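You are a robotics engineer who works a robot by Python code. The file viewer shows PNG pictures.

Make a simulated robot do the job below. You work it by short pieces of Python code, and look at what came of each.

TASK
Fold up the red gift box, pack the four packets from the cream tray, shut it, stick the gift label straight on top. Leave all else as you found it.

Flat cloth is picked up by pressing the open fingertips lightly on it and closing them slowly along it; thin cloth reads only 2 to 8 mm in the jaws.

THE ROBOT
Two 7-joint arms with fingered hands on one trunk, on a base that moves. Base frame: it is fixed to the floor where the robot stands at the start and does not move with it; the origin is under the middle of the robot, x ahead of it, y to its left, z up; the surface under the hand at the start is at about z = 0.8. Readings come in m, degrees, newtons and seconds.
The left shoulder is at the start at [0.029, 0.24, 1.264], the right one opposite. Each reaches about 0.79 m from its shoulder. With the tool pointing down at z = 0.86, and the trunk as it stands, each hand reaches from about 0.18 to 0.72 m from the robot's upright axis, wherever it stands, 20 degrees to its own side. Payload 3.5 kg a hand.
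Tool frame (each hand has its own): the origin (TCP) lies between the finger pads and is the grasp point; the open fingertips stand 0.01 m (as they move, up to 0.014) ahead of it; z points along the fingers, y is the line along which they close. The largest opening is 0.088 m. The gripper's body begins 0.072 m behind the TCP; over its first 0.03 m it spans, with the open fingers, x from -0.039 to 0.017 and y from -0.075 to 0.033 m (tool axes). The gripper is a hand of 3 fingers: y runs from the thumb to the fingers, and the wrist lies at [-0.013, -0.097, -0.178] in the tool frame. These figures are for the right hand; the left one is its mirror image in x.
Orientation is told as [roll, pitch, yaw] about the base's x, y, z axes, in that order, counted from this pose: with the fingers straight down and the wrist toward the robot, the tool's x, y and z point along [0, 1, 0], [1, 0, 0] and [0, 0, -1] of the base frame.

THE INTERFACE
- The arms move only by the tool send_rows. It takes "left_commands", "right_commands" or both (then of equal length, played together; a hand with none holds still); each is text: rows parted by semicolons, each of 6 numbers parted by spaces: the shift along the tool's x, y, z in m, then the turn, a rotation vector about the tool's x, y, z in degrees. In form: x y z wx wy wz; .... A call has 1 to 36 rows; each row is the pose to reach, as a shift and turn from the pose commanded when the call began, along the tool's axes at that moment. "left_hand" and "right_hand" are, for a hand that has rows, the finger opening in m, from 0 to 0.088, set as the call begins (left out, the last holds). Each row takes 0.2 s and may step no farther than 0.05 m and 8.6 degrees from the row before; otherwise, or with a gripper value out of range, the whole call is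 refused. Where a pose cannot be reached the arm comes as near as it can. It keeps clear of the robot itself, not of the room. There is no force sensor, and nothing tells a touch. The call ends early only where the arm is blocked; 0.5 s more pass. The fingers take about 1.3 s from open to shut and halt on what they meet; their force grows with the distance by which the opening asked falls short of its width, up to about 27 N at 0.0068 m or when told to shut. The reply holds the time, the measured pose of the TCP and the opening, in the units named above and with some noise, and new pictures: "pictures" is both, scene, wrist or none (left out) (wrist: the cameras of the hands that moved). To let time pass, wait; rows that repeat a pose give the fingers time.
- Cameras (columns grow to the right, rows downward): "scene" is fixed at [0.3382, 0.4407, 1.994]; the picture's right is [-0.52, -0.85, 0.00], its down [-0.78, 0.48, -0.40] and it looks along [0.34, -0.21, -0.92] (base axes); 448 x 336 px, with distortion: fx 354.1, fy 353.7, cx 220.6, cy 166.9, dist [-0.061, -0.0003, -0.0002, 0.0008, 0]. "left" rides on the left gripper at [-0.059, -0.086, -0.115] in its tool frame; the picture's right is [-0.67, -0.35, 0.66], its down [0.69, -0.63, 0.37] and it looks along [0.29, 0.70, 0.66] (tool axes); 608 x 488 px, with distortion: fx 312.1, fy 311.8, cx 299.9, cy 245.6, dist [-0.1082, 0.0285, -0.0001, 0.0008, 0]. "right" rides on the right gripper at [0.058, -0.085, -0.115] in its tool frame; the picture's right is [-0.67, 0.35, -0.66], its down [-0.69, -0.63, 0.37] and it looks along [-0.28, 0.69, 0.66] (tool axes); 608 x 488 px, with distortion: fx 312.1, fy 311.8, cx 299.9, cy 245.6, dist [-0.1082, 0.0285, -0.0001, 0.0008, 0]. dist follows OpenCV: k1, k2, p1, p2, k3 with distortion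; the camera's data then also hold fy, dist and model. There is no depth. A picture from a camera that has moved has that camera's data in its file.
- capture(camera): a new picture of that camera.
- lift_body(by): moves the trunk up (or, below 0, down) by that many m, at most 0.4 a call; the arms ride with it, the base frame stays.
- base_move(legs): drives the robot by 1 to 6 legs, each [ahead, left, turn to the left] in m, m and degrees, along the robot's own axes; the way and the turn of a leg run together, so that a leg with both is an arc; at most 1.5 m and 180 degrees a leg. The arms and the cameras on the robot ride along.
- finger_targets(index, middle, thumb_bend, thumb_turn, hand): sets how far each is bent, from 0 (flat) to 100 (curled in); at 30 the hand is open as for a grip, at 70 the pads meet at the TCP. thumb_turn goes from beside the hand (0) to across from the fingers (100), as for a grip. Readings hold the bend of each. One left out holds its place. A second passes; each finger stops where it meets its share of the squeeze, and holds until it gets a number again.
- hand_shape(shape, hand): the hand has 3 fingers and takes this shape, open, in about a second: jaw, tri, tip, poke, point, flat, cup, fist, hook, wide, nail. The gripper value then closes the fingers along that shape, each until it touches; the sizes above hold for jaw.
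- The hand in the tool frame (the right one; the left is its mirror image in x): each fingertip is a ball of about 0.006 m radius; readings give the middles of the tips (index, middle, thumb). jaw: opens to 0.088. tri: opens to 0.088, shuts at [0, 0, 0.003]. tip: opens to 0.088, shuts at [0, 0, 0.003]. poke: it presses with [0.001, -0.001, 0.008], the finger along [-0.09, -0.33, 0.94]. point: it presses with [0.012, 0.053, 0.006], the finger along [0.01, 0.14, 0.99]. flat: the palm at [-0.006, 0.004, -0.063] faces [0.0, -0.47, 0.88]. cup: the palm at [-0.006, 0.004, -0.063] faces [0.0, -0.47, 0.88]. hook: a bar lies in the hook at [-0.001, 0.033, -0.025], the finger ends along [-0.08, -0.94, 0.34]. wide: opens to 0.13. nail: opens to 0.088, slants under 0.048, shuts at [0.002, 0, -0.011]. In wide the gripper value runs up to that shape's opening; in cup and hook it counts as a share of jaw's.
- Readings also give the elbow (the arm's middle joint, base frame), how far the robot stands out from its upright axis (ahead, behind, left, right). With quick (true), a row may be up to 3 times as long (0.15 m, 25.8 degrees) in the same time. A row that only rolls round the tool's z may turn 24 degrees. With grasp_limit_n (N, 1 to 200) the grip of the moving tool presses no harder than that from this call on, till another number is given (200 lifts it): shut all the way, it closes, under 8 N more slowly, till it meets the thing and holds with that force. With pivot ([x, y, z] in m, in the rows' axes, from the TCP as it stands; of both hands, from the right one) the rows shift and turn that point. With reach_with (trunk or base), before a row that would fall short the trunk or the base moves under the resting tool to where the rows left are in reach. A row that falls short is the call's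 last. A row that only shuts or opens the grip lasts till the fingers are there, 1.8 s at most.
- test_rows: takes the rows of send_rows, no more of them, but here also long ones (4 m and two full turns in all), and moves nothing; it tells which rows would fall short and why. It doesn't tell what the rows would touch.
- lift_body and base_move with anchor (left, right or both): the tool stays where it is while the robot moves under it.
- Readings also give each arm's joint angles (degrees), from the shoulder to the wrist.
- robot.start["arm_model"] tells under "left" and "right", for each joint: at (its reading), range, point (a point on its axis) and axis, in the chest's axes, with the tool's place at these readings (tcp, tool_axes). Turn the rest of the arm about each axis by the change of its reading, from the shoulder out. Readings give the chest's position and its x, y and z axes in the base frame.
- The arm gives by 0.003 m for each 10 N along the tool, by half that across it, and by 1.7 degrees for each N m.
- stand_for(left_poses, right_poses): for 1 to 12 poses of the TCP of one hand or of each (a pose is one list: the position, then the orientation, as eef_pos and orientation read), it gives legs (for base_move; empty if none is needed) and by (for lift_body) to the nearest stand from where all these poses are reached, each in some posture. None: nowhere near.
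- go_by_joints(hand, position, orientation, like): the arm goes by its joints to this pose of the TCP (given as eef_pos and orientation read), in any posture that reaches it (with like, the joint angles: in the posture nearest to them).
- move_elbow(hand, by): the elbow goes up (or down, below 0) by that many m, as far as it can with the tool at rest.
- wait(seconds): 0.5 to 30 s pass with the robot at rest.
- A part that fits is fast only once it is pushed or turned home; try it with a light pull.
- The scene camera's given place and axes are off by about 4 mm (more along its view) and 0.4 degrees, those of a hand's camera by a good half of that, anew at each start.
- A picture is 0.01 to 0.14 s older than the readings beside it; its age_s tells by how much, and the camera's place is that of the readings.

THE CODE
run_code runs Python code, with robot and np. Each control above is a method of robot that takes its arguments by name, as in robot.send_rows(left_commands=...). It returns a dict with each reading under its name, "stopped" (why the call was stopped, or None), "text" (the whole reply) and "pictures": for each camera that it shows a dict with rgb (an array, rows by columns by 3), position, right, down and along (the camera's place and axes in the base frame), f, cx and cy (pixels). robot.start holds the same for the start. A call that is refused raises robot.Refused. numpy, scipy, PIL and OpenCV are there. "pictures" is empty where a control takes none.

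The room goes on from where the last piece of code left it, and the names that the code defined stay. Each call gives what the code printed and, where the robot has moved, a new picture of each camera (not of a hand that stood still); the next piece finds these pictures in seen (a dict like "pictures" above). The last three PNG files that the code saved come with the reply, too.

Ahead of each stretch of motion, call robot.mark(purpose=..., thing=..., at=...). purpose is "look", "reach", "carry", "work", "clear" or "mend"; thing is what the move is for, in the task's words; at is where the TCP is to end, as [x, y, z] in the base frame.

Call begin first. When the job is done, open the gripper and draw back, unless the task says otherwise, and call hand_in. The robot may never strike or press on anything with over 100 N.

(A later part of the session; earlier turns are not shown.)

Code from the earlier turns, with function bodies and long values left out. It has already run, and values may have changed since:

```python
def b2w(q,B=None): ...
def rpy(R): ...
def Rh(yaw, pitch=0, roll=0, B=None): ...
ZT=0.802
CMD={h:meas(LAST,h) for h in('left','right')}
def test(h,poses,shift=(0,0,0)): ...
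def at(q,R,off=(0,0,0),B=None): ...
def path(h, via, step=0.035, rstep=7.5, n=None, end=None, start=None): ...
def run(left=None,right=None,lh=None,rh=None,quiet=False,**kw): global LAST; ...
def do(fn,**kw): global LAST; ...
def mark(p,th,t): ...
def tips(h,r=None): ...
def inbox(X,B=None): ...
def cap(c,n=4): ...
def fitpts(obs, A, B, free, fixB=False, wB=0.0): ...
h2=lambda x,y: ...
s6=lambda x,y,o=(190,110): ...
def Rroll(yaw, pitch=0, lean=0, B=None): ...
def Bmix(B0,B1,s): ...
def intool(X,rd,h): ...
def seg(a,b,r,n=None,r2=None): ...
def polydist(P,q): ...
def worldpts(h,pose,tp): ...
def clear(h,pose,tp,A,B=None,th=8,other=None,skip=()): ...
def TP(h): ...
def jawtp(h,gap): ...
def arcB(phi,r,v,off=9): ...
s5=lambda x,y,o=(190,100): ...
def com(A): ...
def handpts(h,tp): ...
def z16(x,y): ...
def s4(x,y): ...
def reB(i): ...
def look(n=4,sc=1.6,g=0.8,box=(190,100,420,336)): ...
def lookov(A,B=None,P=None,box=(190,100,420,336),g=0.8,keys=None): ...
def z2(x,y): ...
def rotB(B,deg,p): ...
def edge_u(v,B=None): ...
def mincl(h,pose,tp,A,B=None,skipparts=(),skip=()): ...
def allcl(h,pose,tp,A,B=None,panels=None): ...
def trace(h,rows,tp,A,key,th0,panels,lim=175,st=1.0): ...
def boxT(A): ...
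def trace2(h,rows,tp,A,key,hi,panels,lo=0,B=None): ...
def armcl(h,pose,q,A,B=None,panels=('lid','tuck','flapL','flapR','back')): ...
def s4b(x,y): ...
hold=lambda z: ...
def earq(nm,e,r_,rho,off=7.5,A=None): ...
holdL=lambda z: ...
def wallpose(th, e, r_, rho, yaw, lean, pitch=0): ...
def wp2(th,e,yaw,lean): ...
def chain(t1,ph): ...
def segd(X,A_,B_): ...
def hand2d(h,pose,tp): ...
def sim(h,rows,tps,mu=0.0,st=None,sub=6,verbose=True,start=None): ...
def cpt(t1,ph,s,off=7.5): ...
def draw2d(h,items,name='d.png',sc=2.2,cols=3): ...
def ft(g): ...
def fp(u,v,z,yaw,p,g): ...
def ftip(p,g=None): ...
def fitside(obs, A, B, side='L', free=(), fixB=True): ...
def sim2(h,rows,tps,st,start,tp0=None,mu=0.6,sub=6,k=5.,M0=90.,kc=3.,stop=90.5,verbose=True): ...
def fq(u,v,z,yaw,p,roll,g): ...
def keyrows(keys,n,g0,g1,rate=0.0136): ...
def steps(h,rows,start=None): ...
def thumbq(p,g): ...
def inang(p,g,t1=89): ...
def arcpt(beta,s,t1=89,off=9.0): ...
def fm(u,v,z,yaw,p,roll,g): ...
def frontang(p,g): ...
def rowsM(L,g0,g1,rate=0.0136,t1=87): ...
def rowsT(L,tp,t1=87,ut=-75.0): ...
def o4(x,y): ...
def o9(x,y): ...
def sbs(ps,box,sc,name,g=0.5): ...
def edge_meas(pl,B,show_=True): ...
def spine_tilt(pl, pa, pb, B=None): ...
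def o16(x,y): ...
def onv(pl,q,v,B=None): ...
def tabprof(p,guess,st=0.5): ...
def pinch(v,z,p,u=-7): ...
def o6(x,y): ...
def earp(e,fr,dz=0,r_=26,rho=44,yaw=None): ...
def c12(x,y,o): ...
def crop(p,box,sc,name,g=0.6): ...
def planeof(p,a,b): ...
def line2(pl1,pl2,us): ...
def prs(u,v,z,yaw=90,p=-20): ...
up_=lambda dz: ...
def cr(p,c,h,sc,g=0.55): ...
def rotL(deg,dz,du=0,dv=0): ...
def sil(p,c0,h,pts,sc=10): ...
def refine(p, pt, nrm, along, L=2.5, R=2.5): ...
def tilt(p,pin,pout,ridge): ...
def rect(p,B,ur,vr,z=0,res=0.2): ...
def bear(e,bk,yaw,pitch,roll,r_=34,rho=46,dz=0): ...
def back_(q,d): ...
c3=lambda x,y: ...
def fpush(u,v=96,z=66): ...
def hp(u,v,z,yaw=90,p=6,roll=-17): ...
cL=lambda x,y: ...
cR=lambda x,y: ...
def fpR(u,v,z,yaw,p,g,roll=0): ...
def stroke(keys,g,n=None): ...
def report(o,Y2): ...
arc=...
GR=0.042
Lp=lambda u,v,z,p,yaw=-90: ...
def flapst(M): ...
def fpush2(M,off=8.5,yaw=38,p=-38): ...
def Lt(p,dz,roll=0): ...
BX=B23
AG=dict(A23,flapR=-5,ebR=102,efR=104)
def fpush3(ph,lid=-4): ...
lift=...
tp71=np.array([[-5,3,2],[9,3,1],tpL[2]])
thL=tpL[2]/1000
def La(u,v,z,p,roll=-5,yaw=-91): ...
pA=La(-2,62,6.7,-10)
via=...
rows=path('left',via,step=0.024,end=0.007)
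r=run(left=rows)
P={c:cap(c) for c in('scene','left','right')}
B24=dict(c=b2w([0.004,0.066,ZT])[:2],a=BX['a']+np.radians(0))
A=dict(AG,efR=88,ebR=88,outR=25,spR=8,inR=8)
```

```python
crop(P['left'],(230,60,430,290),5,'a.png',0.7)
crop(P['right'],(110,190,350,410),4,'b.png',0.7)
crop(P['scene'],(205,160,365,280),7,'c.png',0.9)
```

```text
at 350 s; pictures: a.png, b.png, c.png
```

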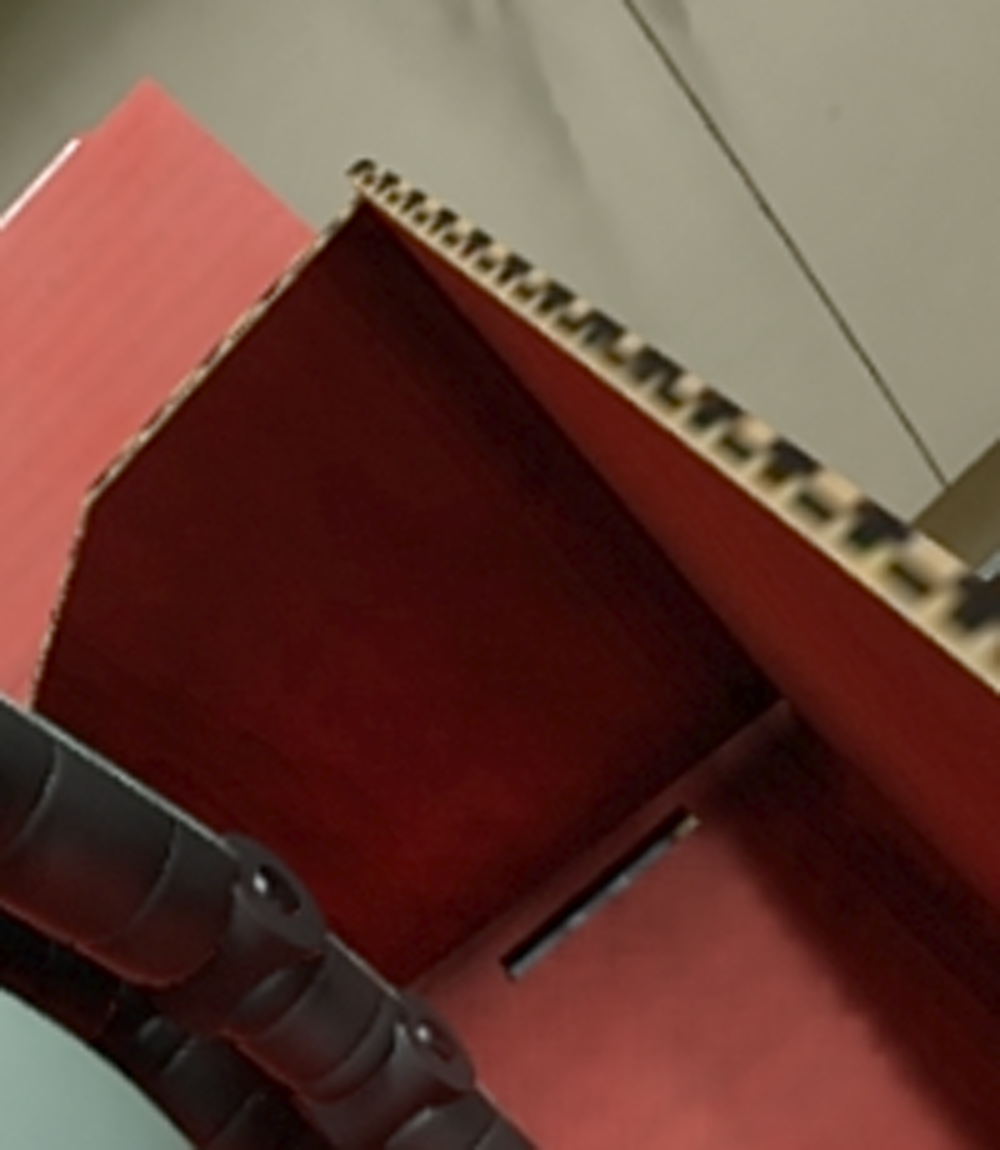

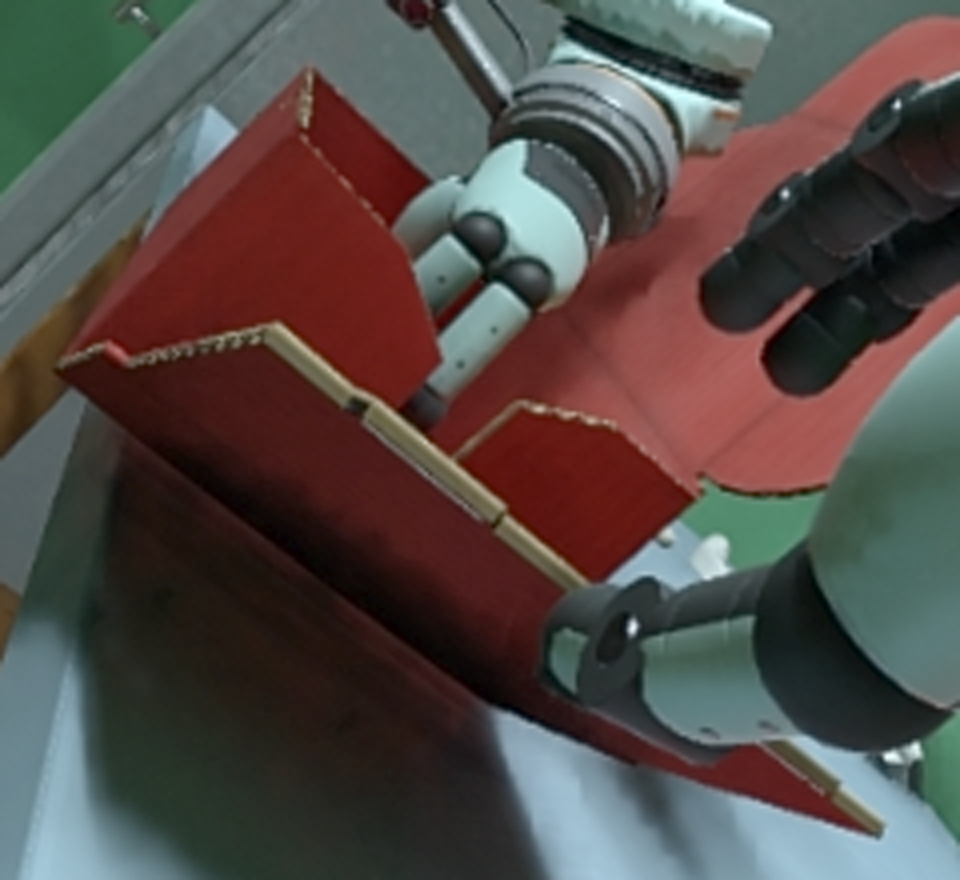

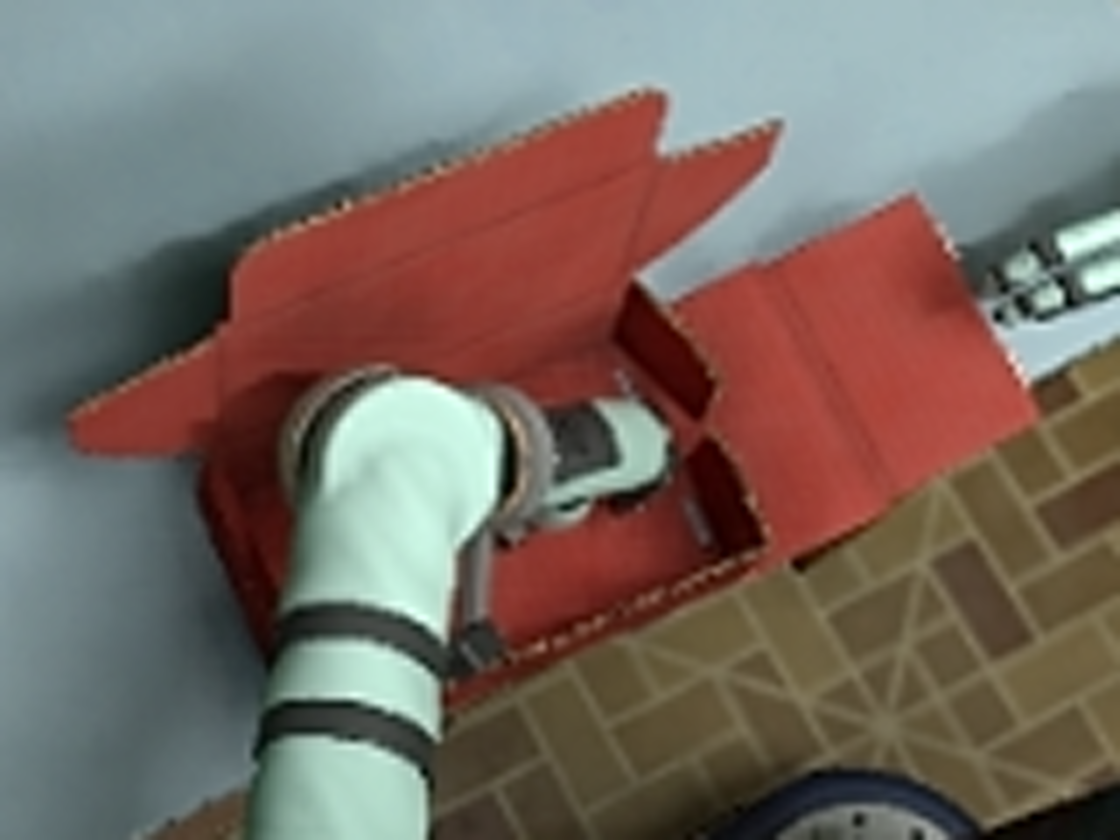

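```python
a_=lambda x,y:(230+(x+.5)/5-.5,60+(y+.5)/5-.5)
b_=lambda x,y:(110+(x+.5)/4-.5,190+(y+.5)/4-.5)
c_=lambda x,y:(205+(x+.5)/7-.5,160+(y+.5)/7-.5)
L_,R_,S_=P['left'],P['right'],P['scene']
obs=[(L_,a_(508,972),'base',(-21.5,-107),1.25),(L_,a_(690,815),'base',(-49,-107),1.25),
(L_,a_(357,168),'front',(-146,-110.5)),(L_,a_(88,500),'efR',(-141,-146)),(L_,a_(148,78),'inR',(-60.5,-275)),
(R_,b_(272,332),'inR',(-60.5,-275)),(R_,b_(880,832),'inR',(60.5,-275)),(R_,b_(60,370),'outR',(-68,-192)),(R_,b_(303,130),'front',(-146,-110.5)),
(R_,b_(520,403),'ebR',(127,-173)),(R_,b_(610,423),'ebR',(141,-146)),(R_,b_(698,490),'ebR',(143.5,-110.5)),(R_,b_(440,352),'efR',(-127,-173)),(R_,b_(405,255),'efR',(-141,-146)),
(S_,c_(915,192),'inR',(60.5,-275)),(S_,c_(1042,415),'inR',(-60.5,-275)),(S_,c_(783,122),'flapR',(245,-171)),(S_,c_(68,420),'flapL',(245,171)),(S_,c_(662,160),'lid',(274,-102)),(S_,c_(218,335),'lid',(274,102)),(S_,c_(765,550),'front',(-146,-110.5))]
A,B24=fitpts(obs,A,B24,['front','back','efR','ebR','outR','inR','lid','flapR','flapL'])
_=lookov(A,B24,P)
print(inbox(tips('left'),B24),inbox(tips('right'),B24),[edge_u(v,B24) for v in(-112,0,112)])
```

```text
c [0.4764 0.1548] yaw -9.08 {'front': 91.3, 'back': 84.9, 'efR': 90.1, 'ebR': 74.6, 'outR': 20.2, 'inR': 2.6, 'lid': -0.6, 'flapR': -4.7, 'flapL': -0.7} res [1.6 1.6 2.2 0.6 2.  1.9 0.9 1.7 1.6 2.7 2.1 2.4 2.9 3.5 1.7 1.9 1.8 0.5 1.5 1.1 4. ]
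[[-12.6 -71.1  13.3]
 [  1.2 -71.1  12. ]
 [ -5.6 -14.2   7.1]] [[ -17.3 -251.   113.8]
 [  -4.  -251.2  112.5]
 [ -14.6 -286.9   70.8]] [np.float64(-44.75550035714781), np.float64(-52.16055147979659), np.float64(-59.56560260244538)]
at 350 s; pictures: s.png, l.png, r.png
```

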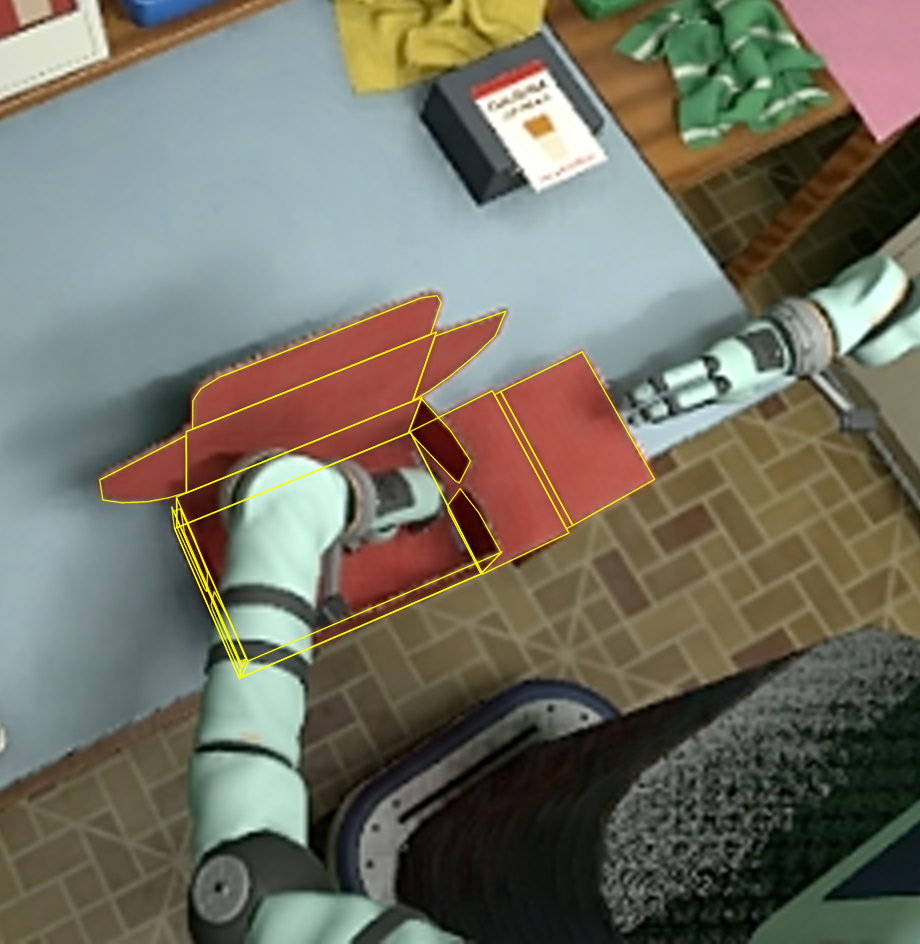

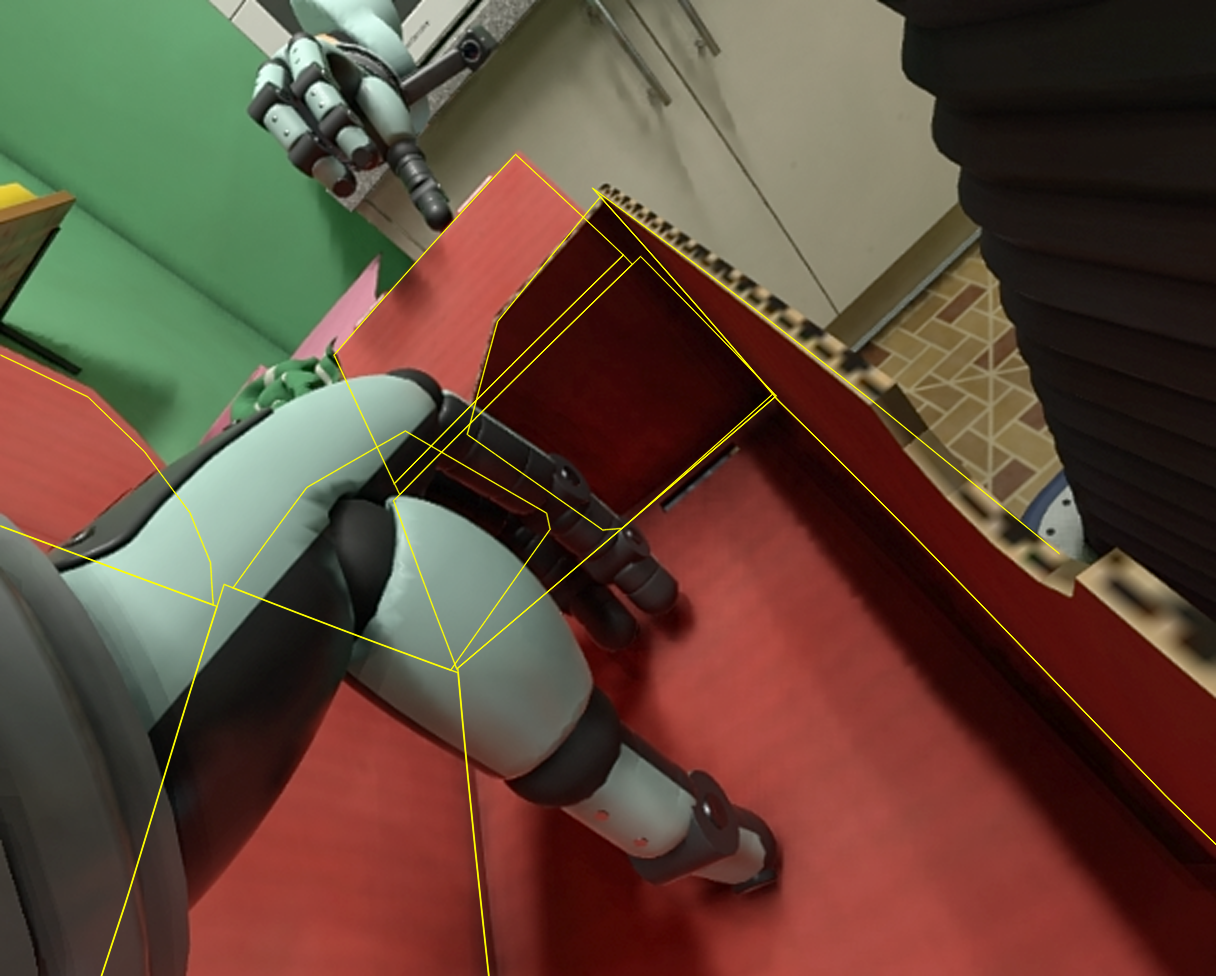

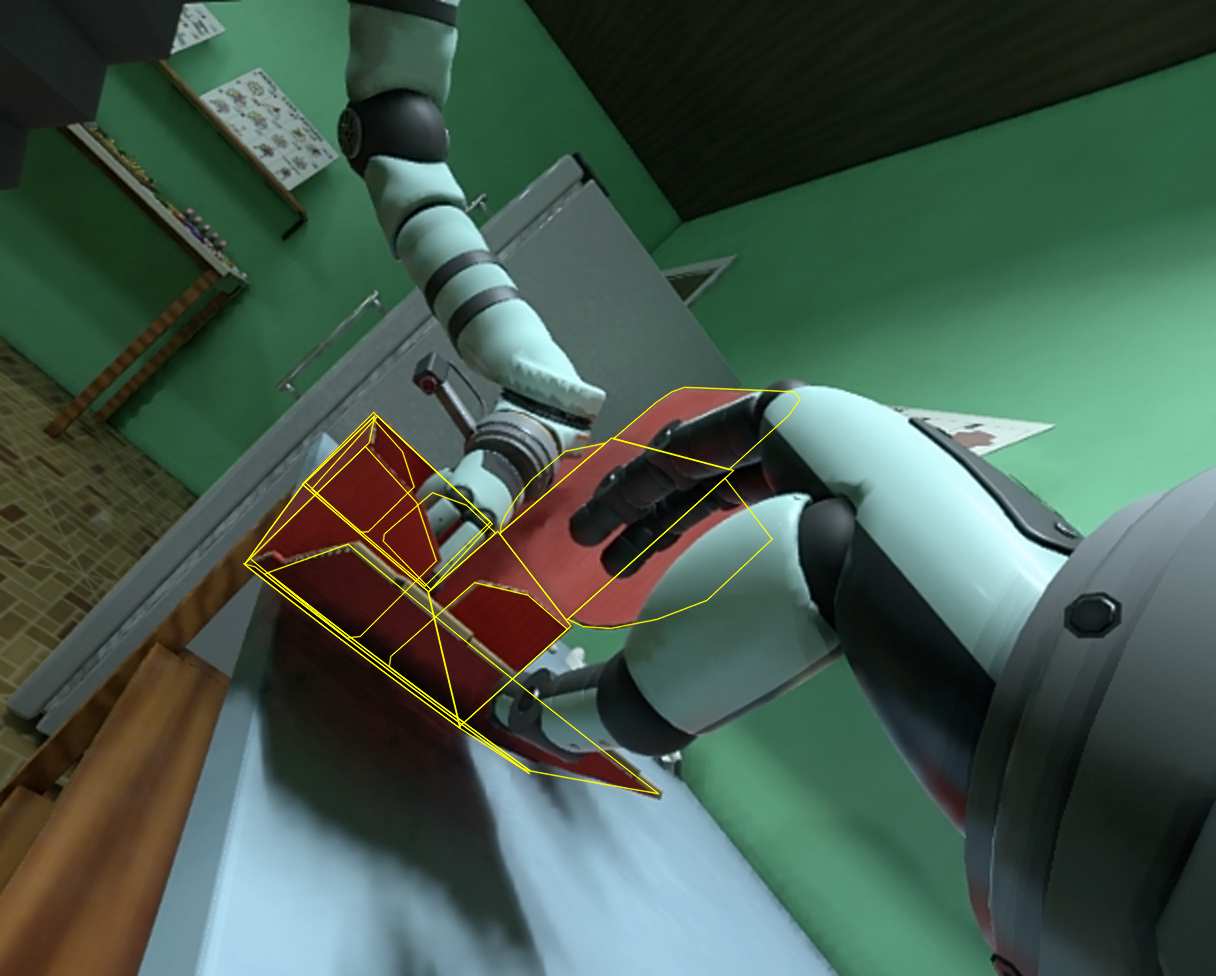

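```python
BX=B24;AG=dict(A)
print(lift)
thL=np.array([2.8,-53.3,-1.3])/1000;tp71=np.array([[-5,3.7,2],[9,3.8,2],thL*1000])
print(inbox(CMD['left'][0]+CMD['left'][1]@thL),rpy(CMD['left'][1])[2]-np.degrees(BX['a']))
viaL=[La(-5.6,-13,20,-9.5,yaw=-89),La(-4,22,27,-9.5,yaw=-90),La(-2,56,20,-9.5,yaw=-90),La(-2,60,10,-9.5,yaw=-90),La(-2,60,-5,-11,yaw=-90)]
pA=La(-2,60,7,-8.5,yaw=-90);WL=worldpts('left',pA,tp71)
print(clear('left',pA,tp71,AG,BX,th=14,skip=('base',)))
tpR=jawtp('right',GR);midR=tpR[1]/1000
def Rm(u,v,z,yaw,p,roll): return at((u,v,z),Rh(yaw,p,roll),midR)
def earang(pose):
    # smallest back-ear angle that clears the right fingers
    for e in range(74,175):
        c=allcl('right',pose,tpR,dict(AG,ebR=e),BX,panels=['ebR'])
        X=inbox(pose[0]+pose[1]@midR);T=boxT(dict(AG,ebR=e))['ebR'];l=np.linalg.inv(T)@np.r_[X/1000,1]
        if min(v[0] for v in c.values())>-0.5 and l[2]<0: return e,c
    return None,None
for k in [(10,-215,105,84,-38,-3),(28,-165,78,80,-24,-6),(32,-140,62,78,-20,-6),(32,-118,58,76,-20,-6),(33,-96,58,74,-21,-6),(37,-83,58,72,-22,-6),(42,-76,58,70,-23,-6)]:
    p=Rm(*k);e,c=earang(p)
    print(k,e,{a:(b[0],b[2]) for a,b in c.items() if b[0]<3},clear('right',p,tpR,dict(AG,ebR=e),BX,th=10,other=WL,skip=('ebR',)))
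```

```text
[(-51, 238, -46, 44, -58), (-53.5, 237, -28, 46, -58), (-53, 237, -10, 49, -57), (-50, 236, 8, 54, -56), (-39, 233, 35, 62, -55), (-29, 225, 64, 69, -54), (-21, 200, 99, 78, -52), (-12, 172, 114, 84, -50)]
[ -7.4 -15.4  -0.2] -89.14521512554836
[(3, 'thumb', 'table'), (8, 'middle', 'table'), (9, 'index', 'table')]
(10, -215, 105, 84, -38, -3) 74 {} [(-3, 'thumb', 'inR', (-4, -276, 3))]
(28, -165, 78, 80, -24, -6) 74 {} [(6, 'thumb', 'inR', (10, -229, 12))]
(32, -140, 62, 78, -20, -6) 74 {'index': (0.9, (130, -171, -10))} [(8, 'thumb', 'inR', (12, -202, 14)), (8, 'thumb', 'spR', (12, -201, 14))]
(32, -118, 58, 76, -20, -6) 97 {'index': (1.2, (121, -163, -10)), 'middle': (-0.2, (138, -152, -9))} []
(33, -96, 58, 74, -21, -6) 125 {'middle': (-0.2, (138, -154, -9))} []
(37, -83, 58, 72, -22, -6) 140 {'middle': (-0.1, (134, -157, -9))} []
(42, -76, 58, 70, -23, -6) 150 {'middle': (0.0, (134, -158, -9))} []
at 350 s; pictures: none, as the robot has not moved
```

```python
push=[(0,-238,126,85,-44,-1),(12,-205,122,83,-32,-3),(26,-165,92,80,-22,-6),(32,-140,66,78,-18,-6),(32,-118,59,76,-19,-6),(33,-96,58,74,-21,-6),(37,-83,58,72,-22,-6),(41,-77,58,70,-23,-6)]
rowsP=path('right',[Rm(*k) for k in push],step=0.022,end=0.008)
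print(len(rowsP),test('right',rowsP))
for p in rowsP: print(inbox(p[0]+p[1]@midR),clear('right',p,tpR,AG,BX,th=10,other=WL,skip=('ebR',)))
backk=[(33,-98,60,74,-21,-6),(30,-135,72,78,-19,-6),(20,-185,108,82,-24,-4),(2,-245,112,82,-38,0),(-12,-280,88,78,-48,0),(-16,-280,58,76,-52,0)]
rowsB=path('right',[Rm(*k) for k in backk],step=0.03,end=0.012,start=rowsP[-1])
print(len(rowsB),test('right',rowsP+rowsB))
for p in rowsB: print(inbox(p[0]+p[1]@midR),clear('right',p,tpR,AG,BX,th=10,other=WL,skip=('ebR',)))
```

```text
11 ['every row is in reach']
[   0.2 -237.3  125.9] []
[   6.4 -219.8  123.8] []
[  13.9 -199.7  120.5] []
[  20.3 -182.5  108.2] []
[  25.4 -166.9   93.7] []
[  29.7 -152.7   77.7] []
[  32.1 -136.9   64.5] []
[  32.  -117.7   59. ] []
[ 32.7 -98.3  58. ] []
[ 36.2 -84.7  58. ] []
[ 41. -77.  58.] []
10 ['every row is in reach']
[  32.2 -102.8   60.9] []
[  30.6 -129.2   69.5] []
[  27.2 -152.7   85.1] []
[  22.4 -174.7  104.2] []
[  15.5 -202.7  109.1] []
[   7.2 -230.3  111.1] []
[  -2.3 -257.3  109.6] []
[ -10.6 -278.4   92.7] []
[ -14.7 -281.    72. ] []
[ -16. -280.   58.] []
at 350 s; pictures: scene
```

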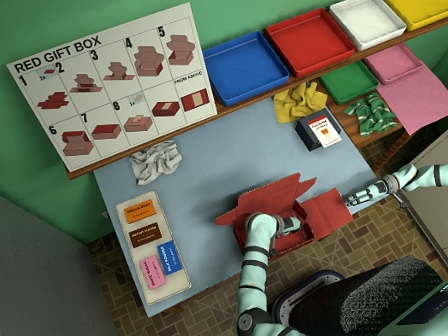

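```python
sw=[(-23,280,57,76,-52),(-22,256,56,76,-53),(-21,236,62,77,-54),(-20,220,76,78,-54),(-17,199,99,80,-52)]+arc
rowsS,YS=stroke(sw,GR)
st,o=sim2('right',rowsS,[tpR]*len(rowsS),(20,11,56,30),fpR(*sw[0],GR),k=3.8,M0=68,verbose=False)
report(o,YS)
for p,y in zip(rowsS,YS):
    c=clear('right',p,tpR,dict(AG,ebR=88),BX,th=8,other=WL,skip=('inR','outR','spR'))
    if c: print(y.round(),c)
print(test('right',(rowsP+rowsB)[::3]+rowsS[::2]))
```

```text
[264.  56. -53.] 21 11 ear gap 77.9 tip [259.  73.] thumb [-297.   13.] top [187.  28.]
[249.  57. -53.] 26 12 ear gap 74.7 tip [252.  86.] thumb [-281.   13.] top [184.  35.]
[235.  63. -54.] 32 13 ear gap 70.6 tip [241. 102.] thumb [-267.   19.] top [180.  42.]
[223.  73. -54.] 36 16 ear gap 67.6 tip [230. 113.] thumb [-255.   29.] top [177.  47.]
[213.  84. -54.] 40 19 ear gap 64.2 tip [218. 123.] thumb [-245.   41.] top [173.  51.]
[202.  96. -52.] 44 22 ear gap 60.7 tip [206. 132.] thumb [-236.   53.] top [170.  55.]
[190. 105. -51.] 48 25 ear gap 55.2 tip [191. 140.] thumb [-225.   62.] top [165.  59.]
[176. 112. -50.] 54 27 ear gap 47.6 tip [173. 148.] thumb [-212.   70.] top [159.  65.]
[163. 119. -49.] 60 29 ear gap 39.8 tip [154. 154.] thumb [-199.   78.] top [152.  69.]
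[149. 126. -49.] 66 31 ear gap 32.3 tip [136. 157.] thumb [-186.   85.] top [145.  73.]
[134. 127. -47.] 70 38 ear gap 26.9 tip [116. 156.] thumb [-172.   88.] top [140.  75.]
[119. 128. -44.] 75 43 ear gap 20.4 tip [ 96. 153.] thumb [-158.   90.] top [134.  77.]
[104. 123. -42.] 76 56 ear gap 16.9 tip [ 77. 141.] thumb [-146.   87.] top [131.  77.]
[ 93. 113. -40.] 79 69 ear gap 12.3 tip [ 58. 125.] thumb [-136.   78.] top [128.  78.]
[ 84. 100. -34.] 82 85 ear gap 8.1 tip [ 44. 102.] thumb [-130.   70.] top [124.  79.]
[ 77.  89. -29.] 85 98 ear gap 5.8 tip [37. 80.] thumb [-126.   63.] top [120.  79.]
[ 73.  78. -23.] 87 111 ear gap 4.8 tip [37. 59.] thumb [-124.   58.] top [117.  79.]
[ 71.  68. -17.] 87 123 ear gap 3.9 tip [43. 43.] thumb [-124.   52.] top [116.  79.]
[ 71.  57. -11.] 86 133 ear gap 1.6 tip [52. 32.] thumb [-125.   48.] top [119.  79.]
[71. 47. -5.] 85 141 ear gap 0.2 tip [59. 24.] thumb [-126.   43.] top [119.  79.]
[72. 37.  0.] 88 150 ear gap 1.7 tip [67. 15.] thumb [-128.   38.] top [116.  79.]
[77. 29.  6.] 88 157 ear gap 1.5 tip [76.  9.] thumb [-132.   36.] top [115.  79.]
[87. 25. 12.] 85 166 ear gap -3.0 tip [88.  6.] thumb [-141.   37.] top [119.  79.]
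[  4.  77.  89.  90. -29.] [(7, 'thumb', 'ebR', (126, -182, -13))]
[  4.  73.  78.  90. -23.] [(5, 'thumb', 'ebR', (120, -181, -11)), (6, 'thumb', 'efR', (-128, -179, -14))]
[  4.  71.  68.  90. -17.] [(5, 'thumb', 'ebR', (115, -181, -11)), (6, 'thumb', 'efR', (-123, -179, -14))]
[  4.  71.  57.  90. -11.] [(6, 'thumb', 'ebR', (110, -181, -12)), (7, 'thumb', 'efR', (-118, -179, -15))]
[ 4. 71. 47. 90. -5.] [(6, 'thumb', 'ebR', (106, -180, -13)), (8, 'thumb', 'efR', (-114, -179, -15))]
[ 4. 72. 37. 90.  0.] [(7, 'thumb', 'ebR', (101, -180, -15))]
['every row is in reach']
at 350 s; pictures: scene
```

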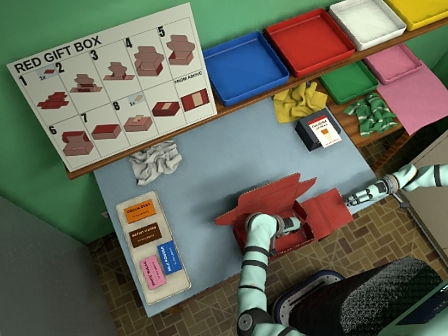

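```python
rowsL=path('left',viaL,step=0.026,end=0.008)
print(len(rowsL),[inbox(p[0]+p[1]@thL) for p in rowsL])
n=len(rowsL)
rA=path('right',[Rm(*k) for k in push[:3]]+[Rm(31,-147,72,78,-19,-6)],step=0.03,n=n+1)
rP=path('right',[Rm(*k) for k in push[4:]],step=0.018,end=0.008,start=rA[-1])
mark('reach','back right ear of the red gift box',rA[-1][0])
r=run(left=rowsL,right=rA,quiet=True)
print(inbox(tips('left')),inbox(tips('right')))
mark('work','back right ear of the red gift box',rP[-1][0])
r=run(right=rP)
print(inbox(tips('left')),inbox(tips('right')))
P=lookov(dict(AG,ebR=148),BX)
```

```text
6 [array([-5. , -9.9, 22.2]), array([-4.2, 13.6, 26.6]), array([-3.1, 37.5, 25.7]), array([-2., 57., 19.]), array([-2. , 60.1,  5.4]), array([-2., 60., -5.])]
{"left joints allow a turn about the tool's z of": [170.0, -170.0], "right joints allow a turn about the tool's z of": [110.0, -180.0]}
[[-8.2  3.4 12.6]
 [ 5.7  3.2 11.4]
 [-0.8 60.   6.7]] [[  18.8 -142.9   69.3]
 [  31.8 -146.1   69.3]
 [  13.1 -195.7   51.5]]
{"right joints allow a turn about the tool's z of": [80.0, -170.0]}
right pos [0.4828 0.0548 0.8532] box [ 22.1 -97.7  51.2] rpy [-6.3, -23.0, 61.1] err mm [-1.4  0.5  1.9] deg [-0.1 -0.2  0.1] gap 0.0424 bend [51.0, 50.0, 51.0, 100.0]
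   tips [[5.0, 27.5, 1.9], [-8.7, 28.1, 2.9], [-0.1, -28.3, 2.1]] q [43.3, 33.8, -76.0, 94.3, 10.6, -23.4, 50.1]
[[-8.2  3.6 12.6]
 [ 5.7  3.4 11.4]
 [ 0.1 60.5  6.4]] [[  26.5  -71.4   59.7]
 [  39.5  -75.7   60.4]
 [  13.8 -121.6   38.2]]
at 354 s; pictures: scene, right, left, s.png, l.png, r.png
```

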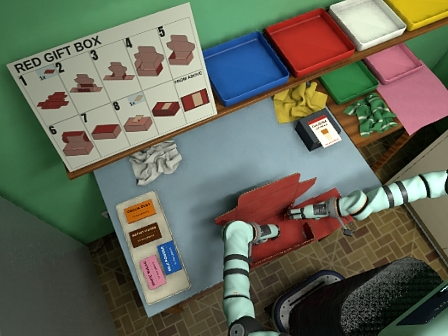

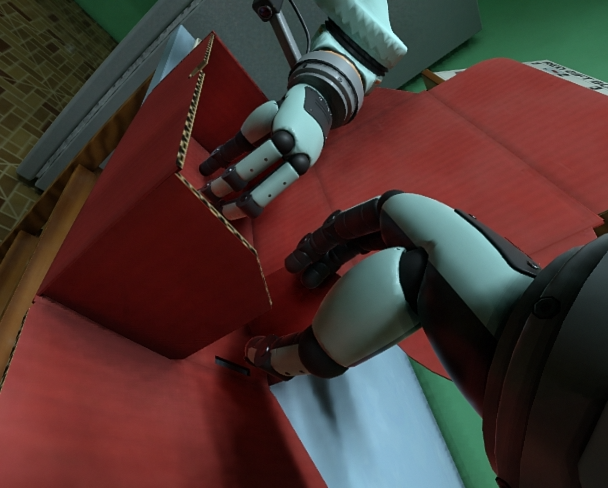

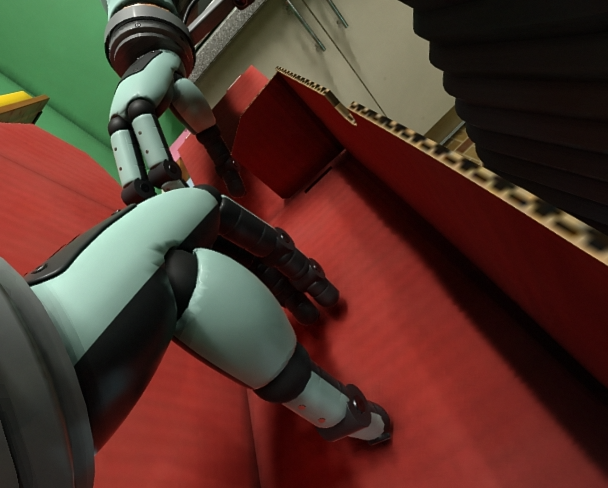

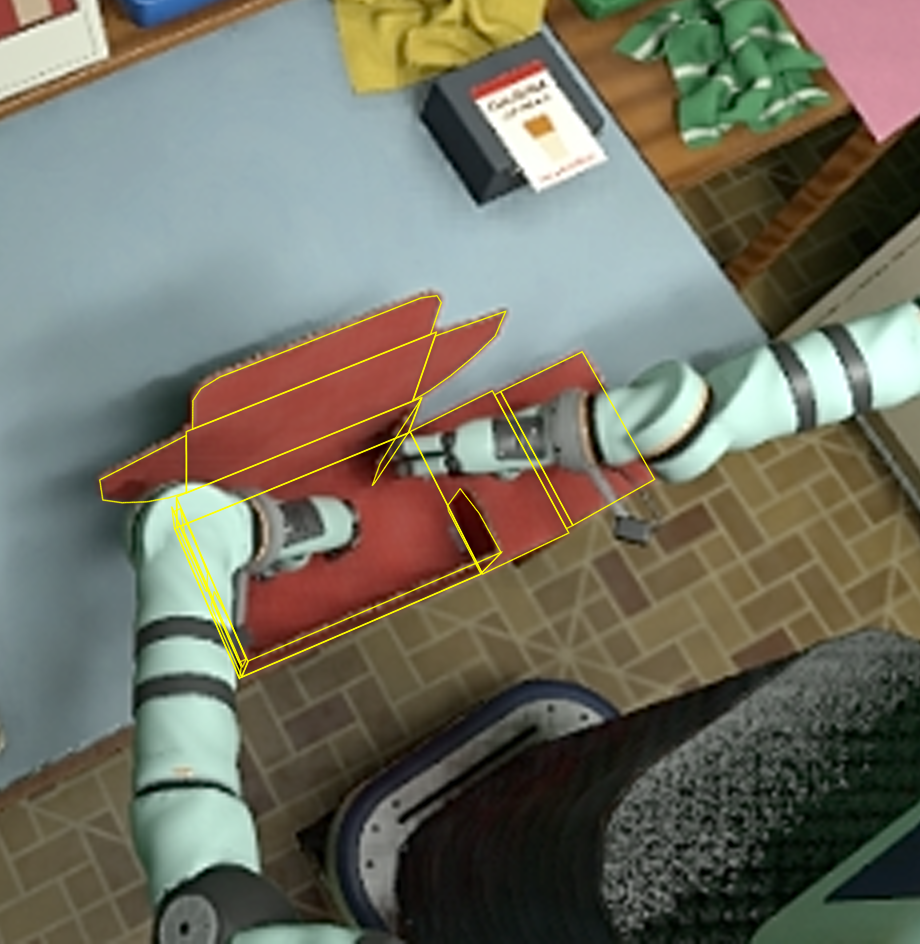

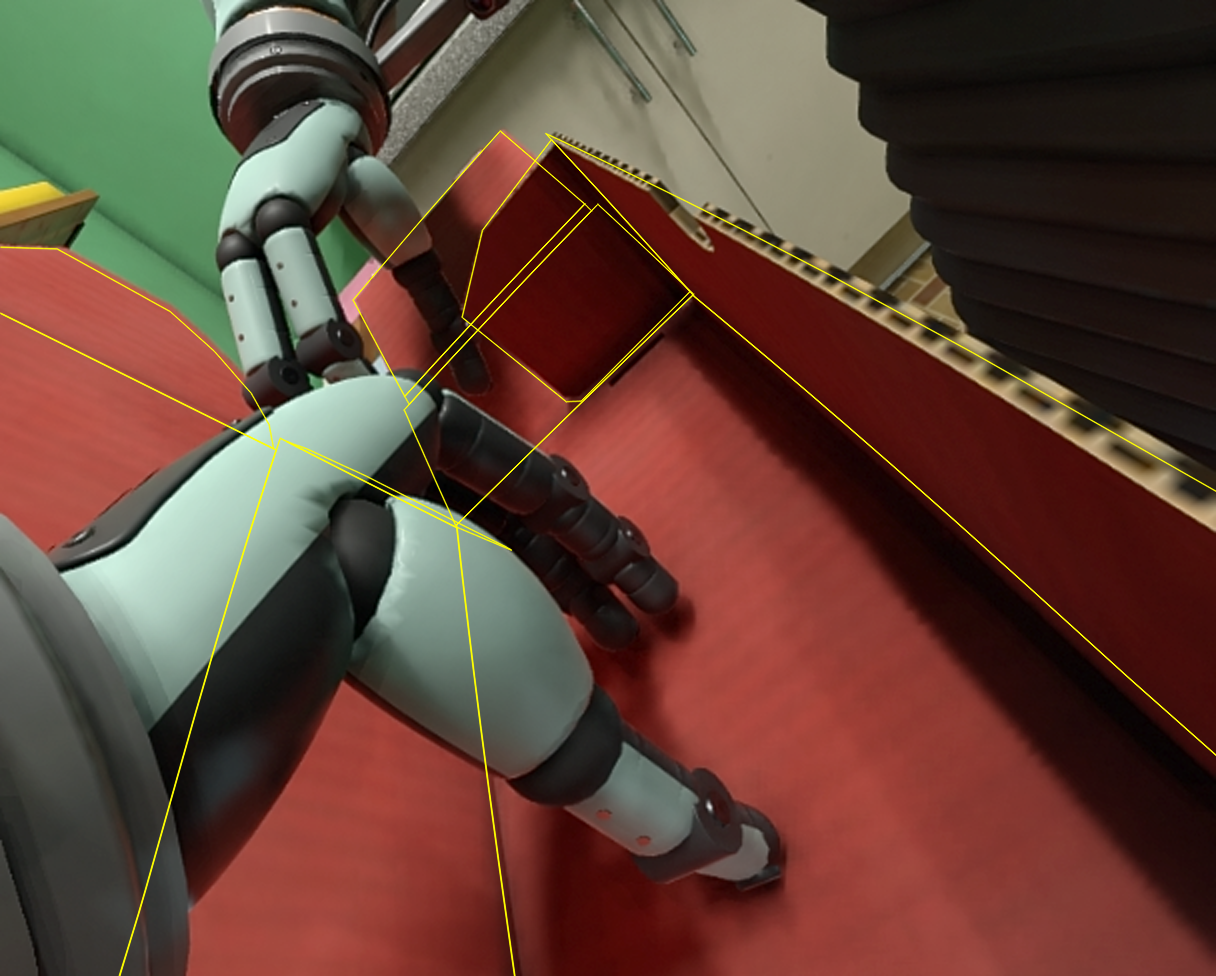

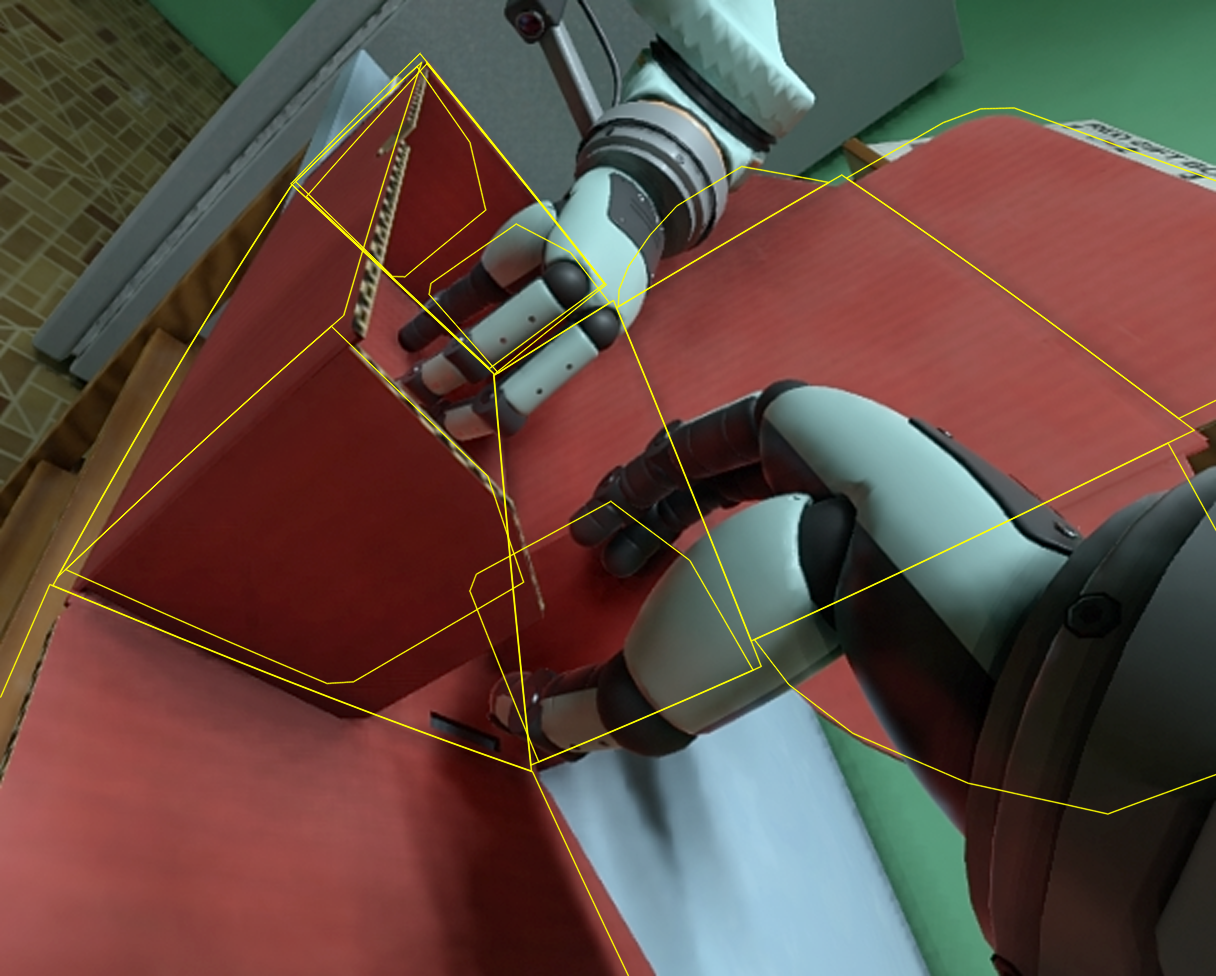

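```python
rowsB=path('right',[Rm(*k) for k in backk[:4]]+[Rm(-10,-276,92,78,-47,0)],step=0.032,end=0.02)
mark('reach','free edge of the right side wall',rowsB[-1][0])
r=run(right=rowsB)
P={c:cap(c) for c in('scene','left','right')}
_=lookov(dict(AG,ebR=90,efR=87),BX,P)
```

```text
{"right joints allow a turn about the tool's z of": [110.0, -200.0]}
right pos [ 0.4079 -0.1315  0.8781] box [ -22.5 -293.5   76.1] rpy [-0.4, -47.1, 69.5] err mm [0.7 0.7 1.8] deg [-0.  -0.3  0.3] gap 0.0418 bend [51.0, 51.0, 51.0, 100.0]
   tips [[5.0, 27.5, 1.9], [-8.7, 26.9, 3.1], [-0.1, -28.3, 2.1]] q [26.0, 62.7, -72.2, 95.3, 6.3, 44.6, 15.0]
at 356 s; pictures: scene, right, s.png, l.png, r.png
```

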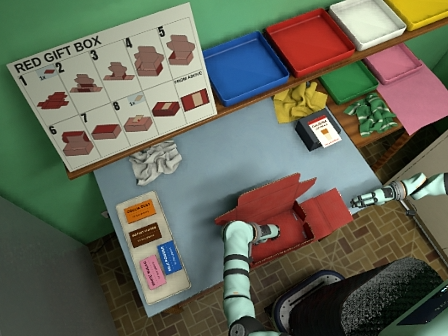

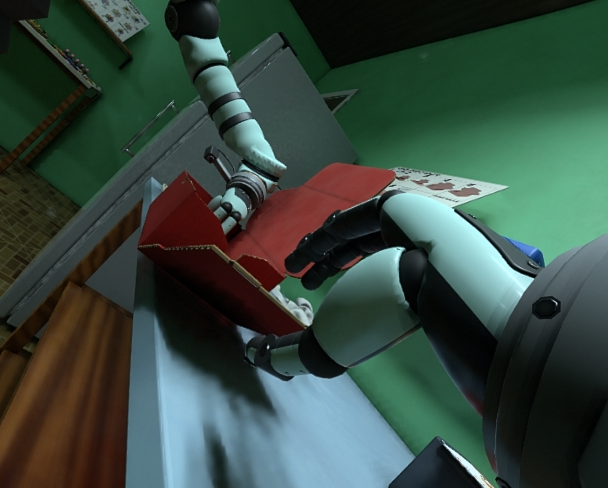

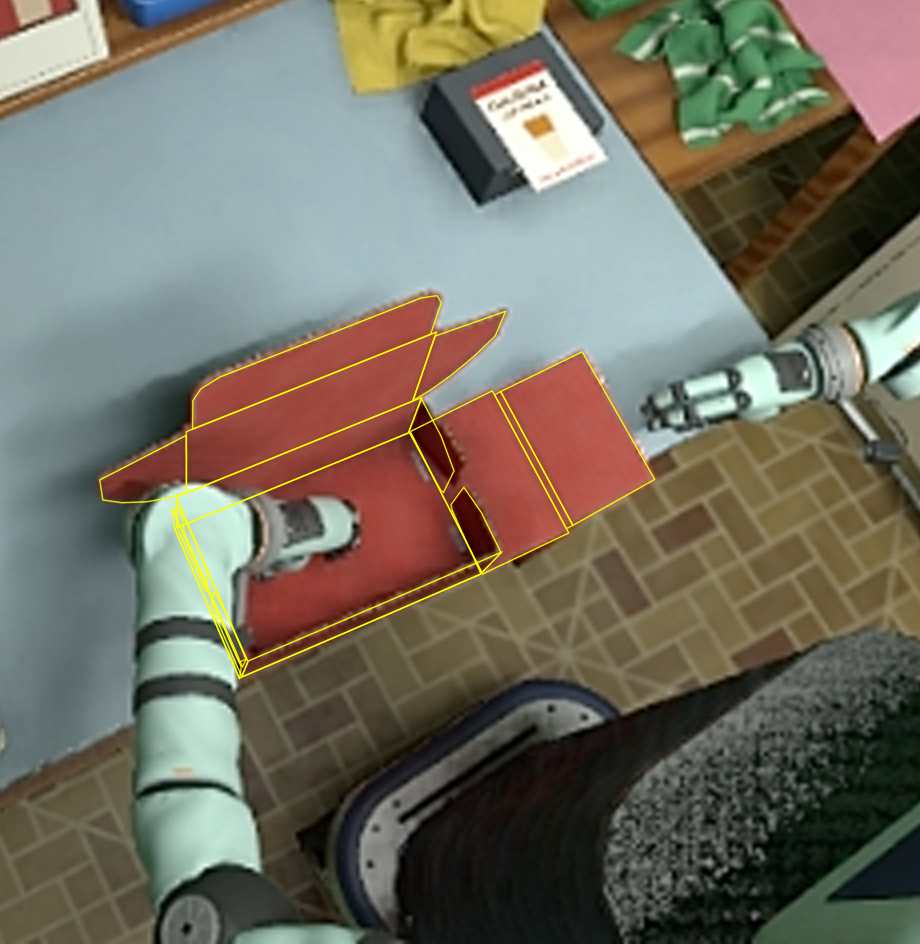

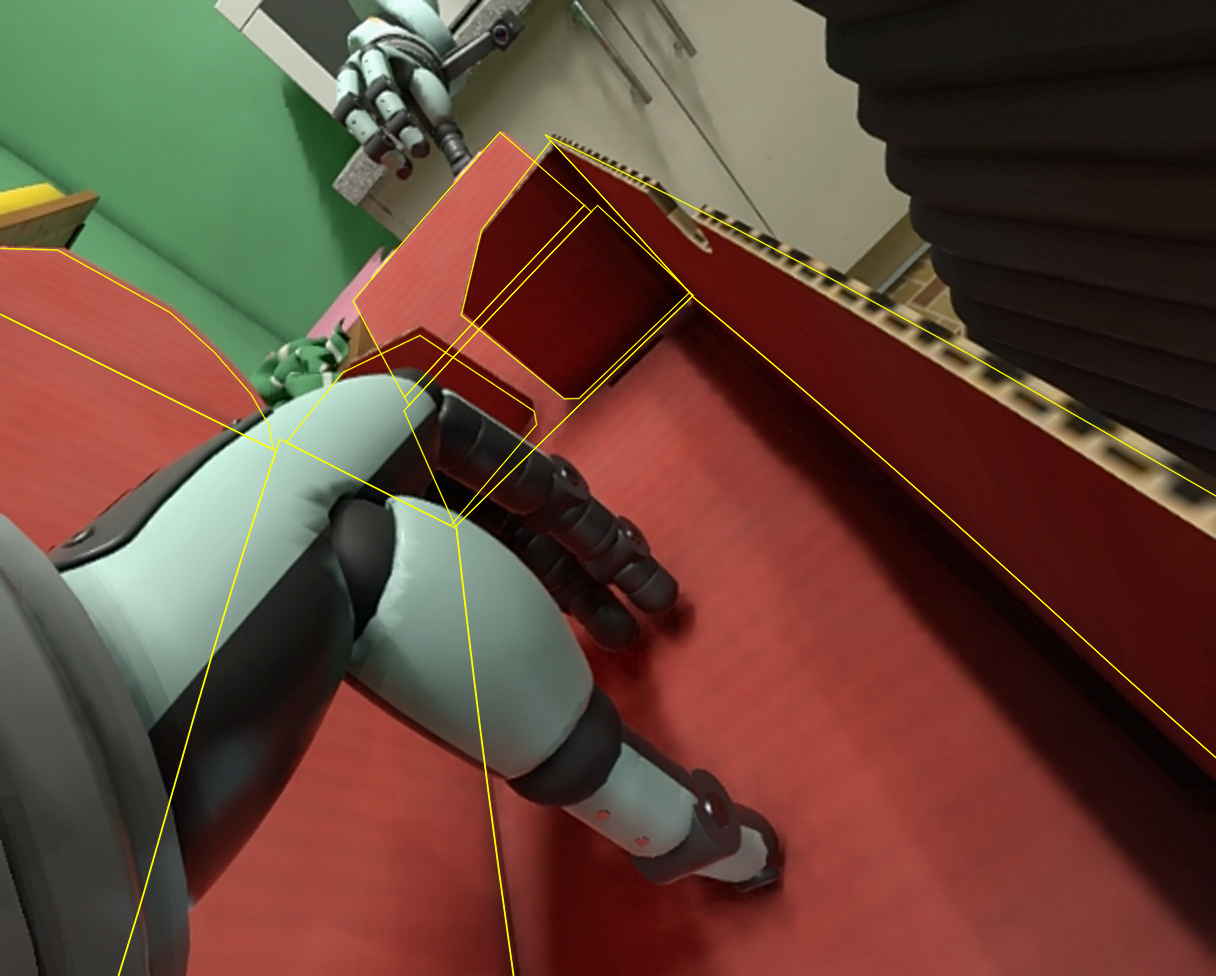

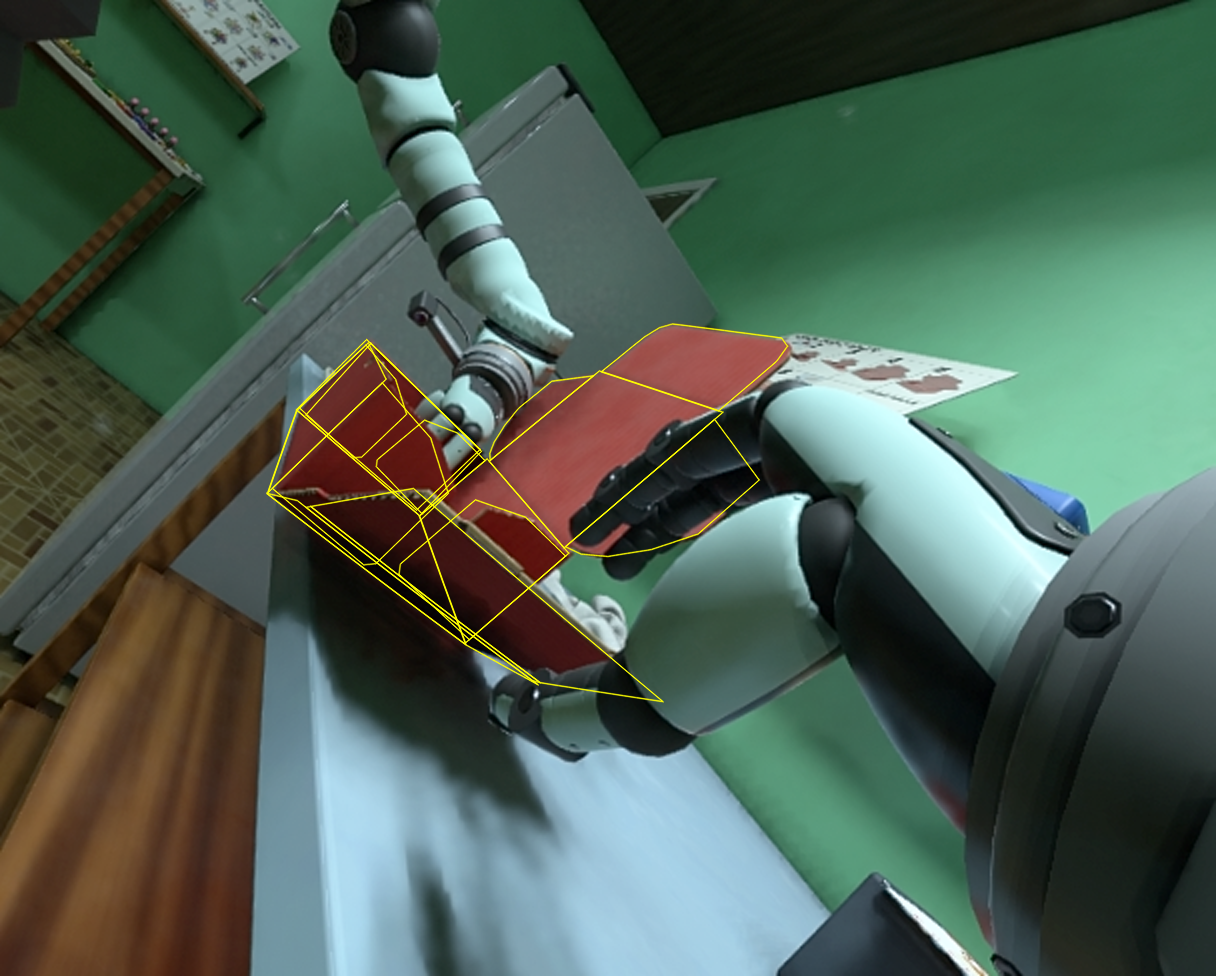

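```python
P={c:cap(c,8) for c in('scene','left','right')}
crop(P['left'],(150,50,370,240),5,'a.png',0.7)
crop(P['right'],(130,160,330,350),5,'b.png',0.7)
crop(P['scene'],(270,175,365,255),11,'c.png',0.9)
```

```text
at 356 s; pictures: a.png, b.png, c.png
```

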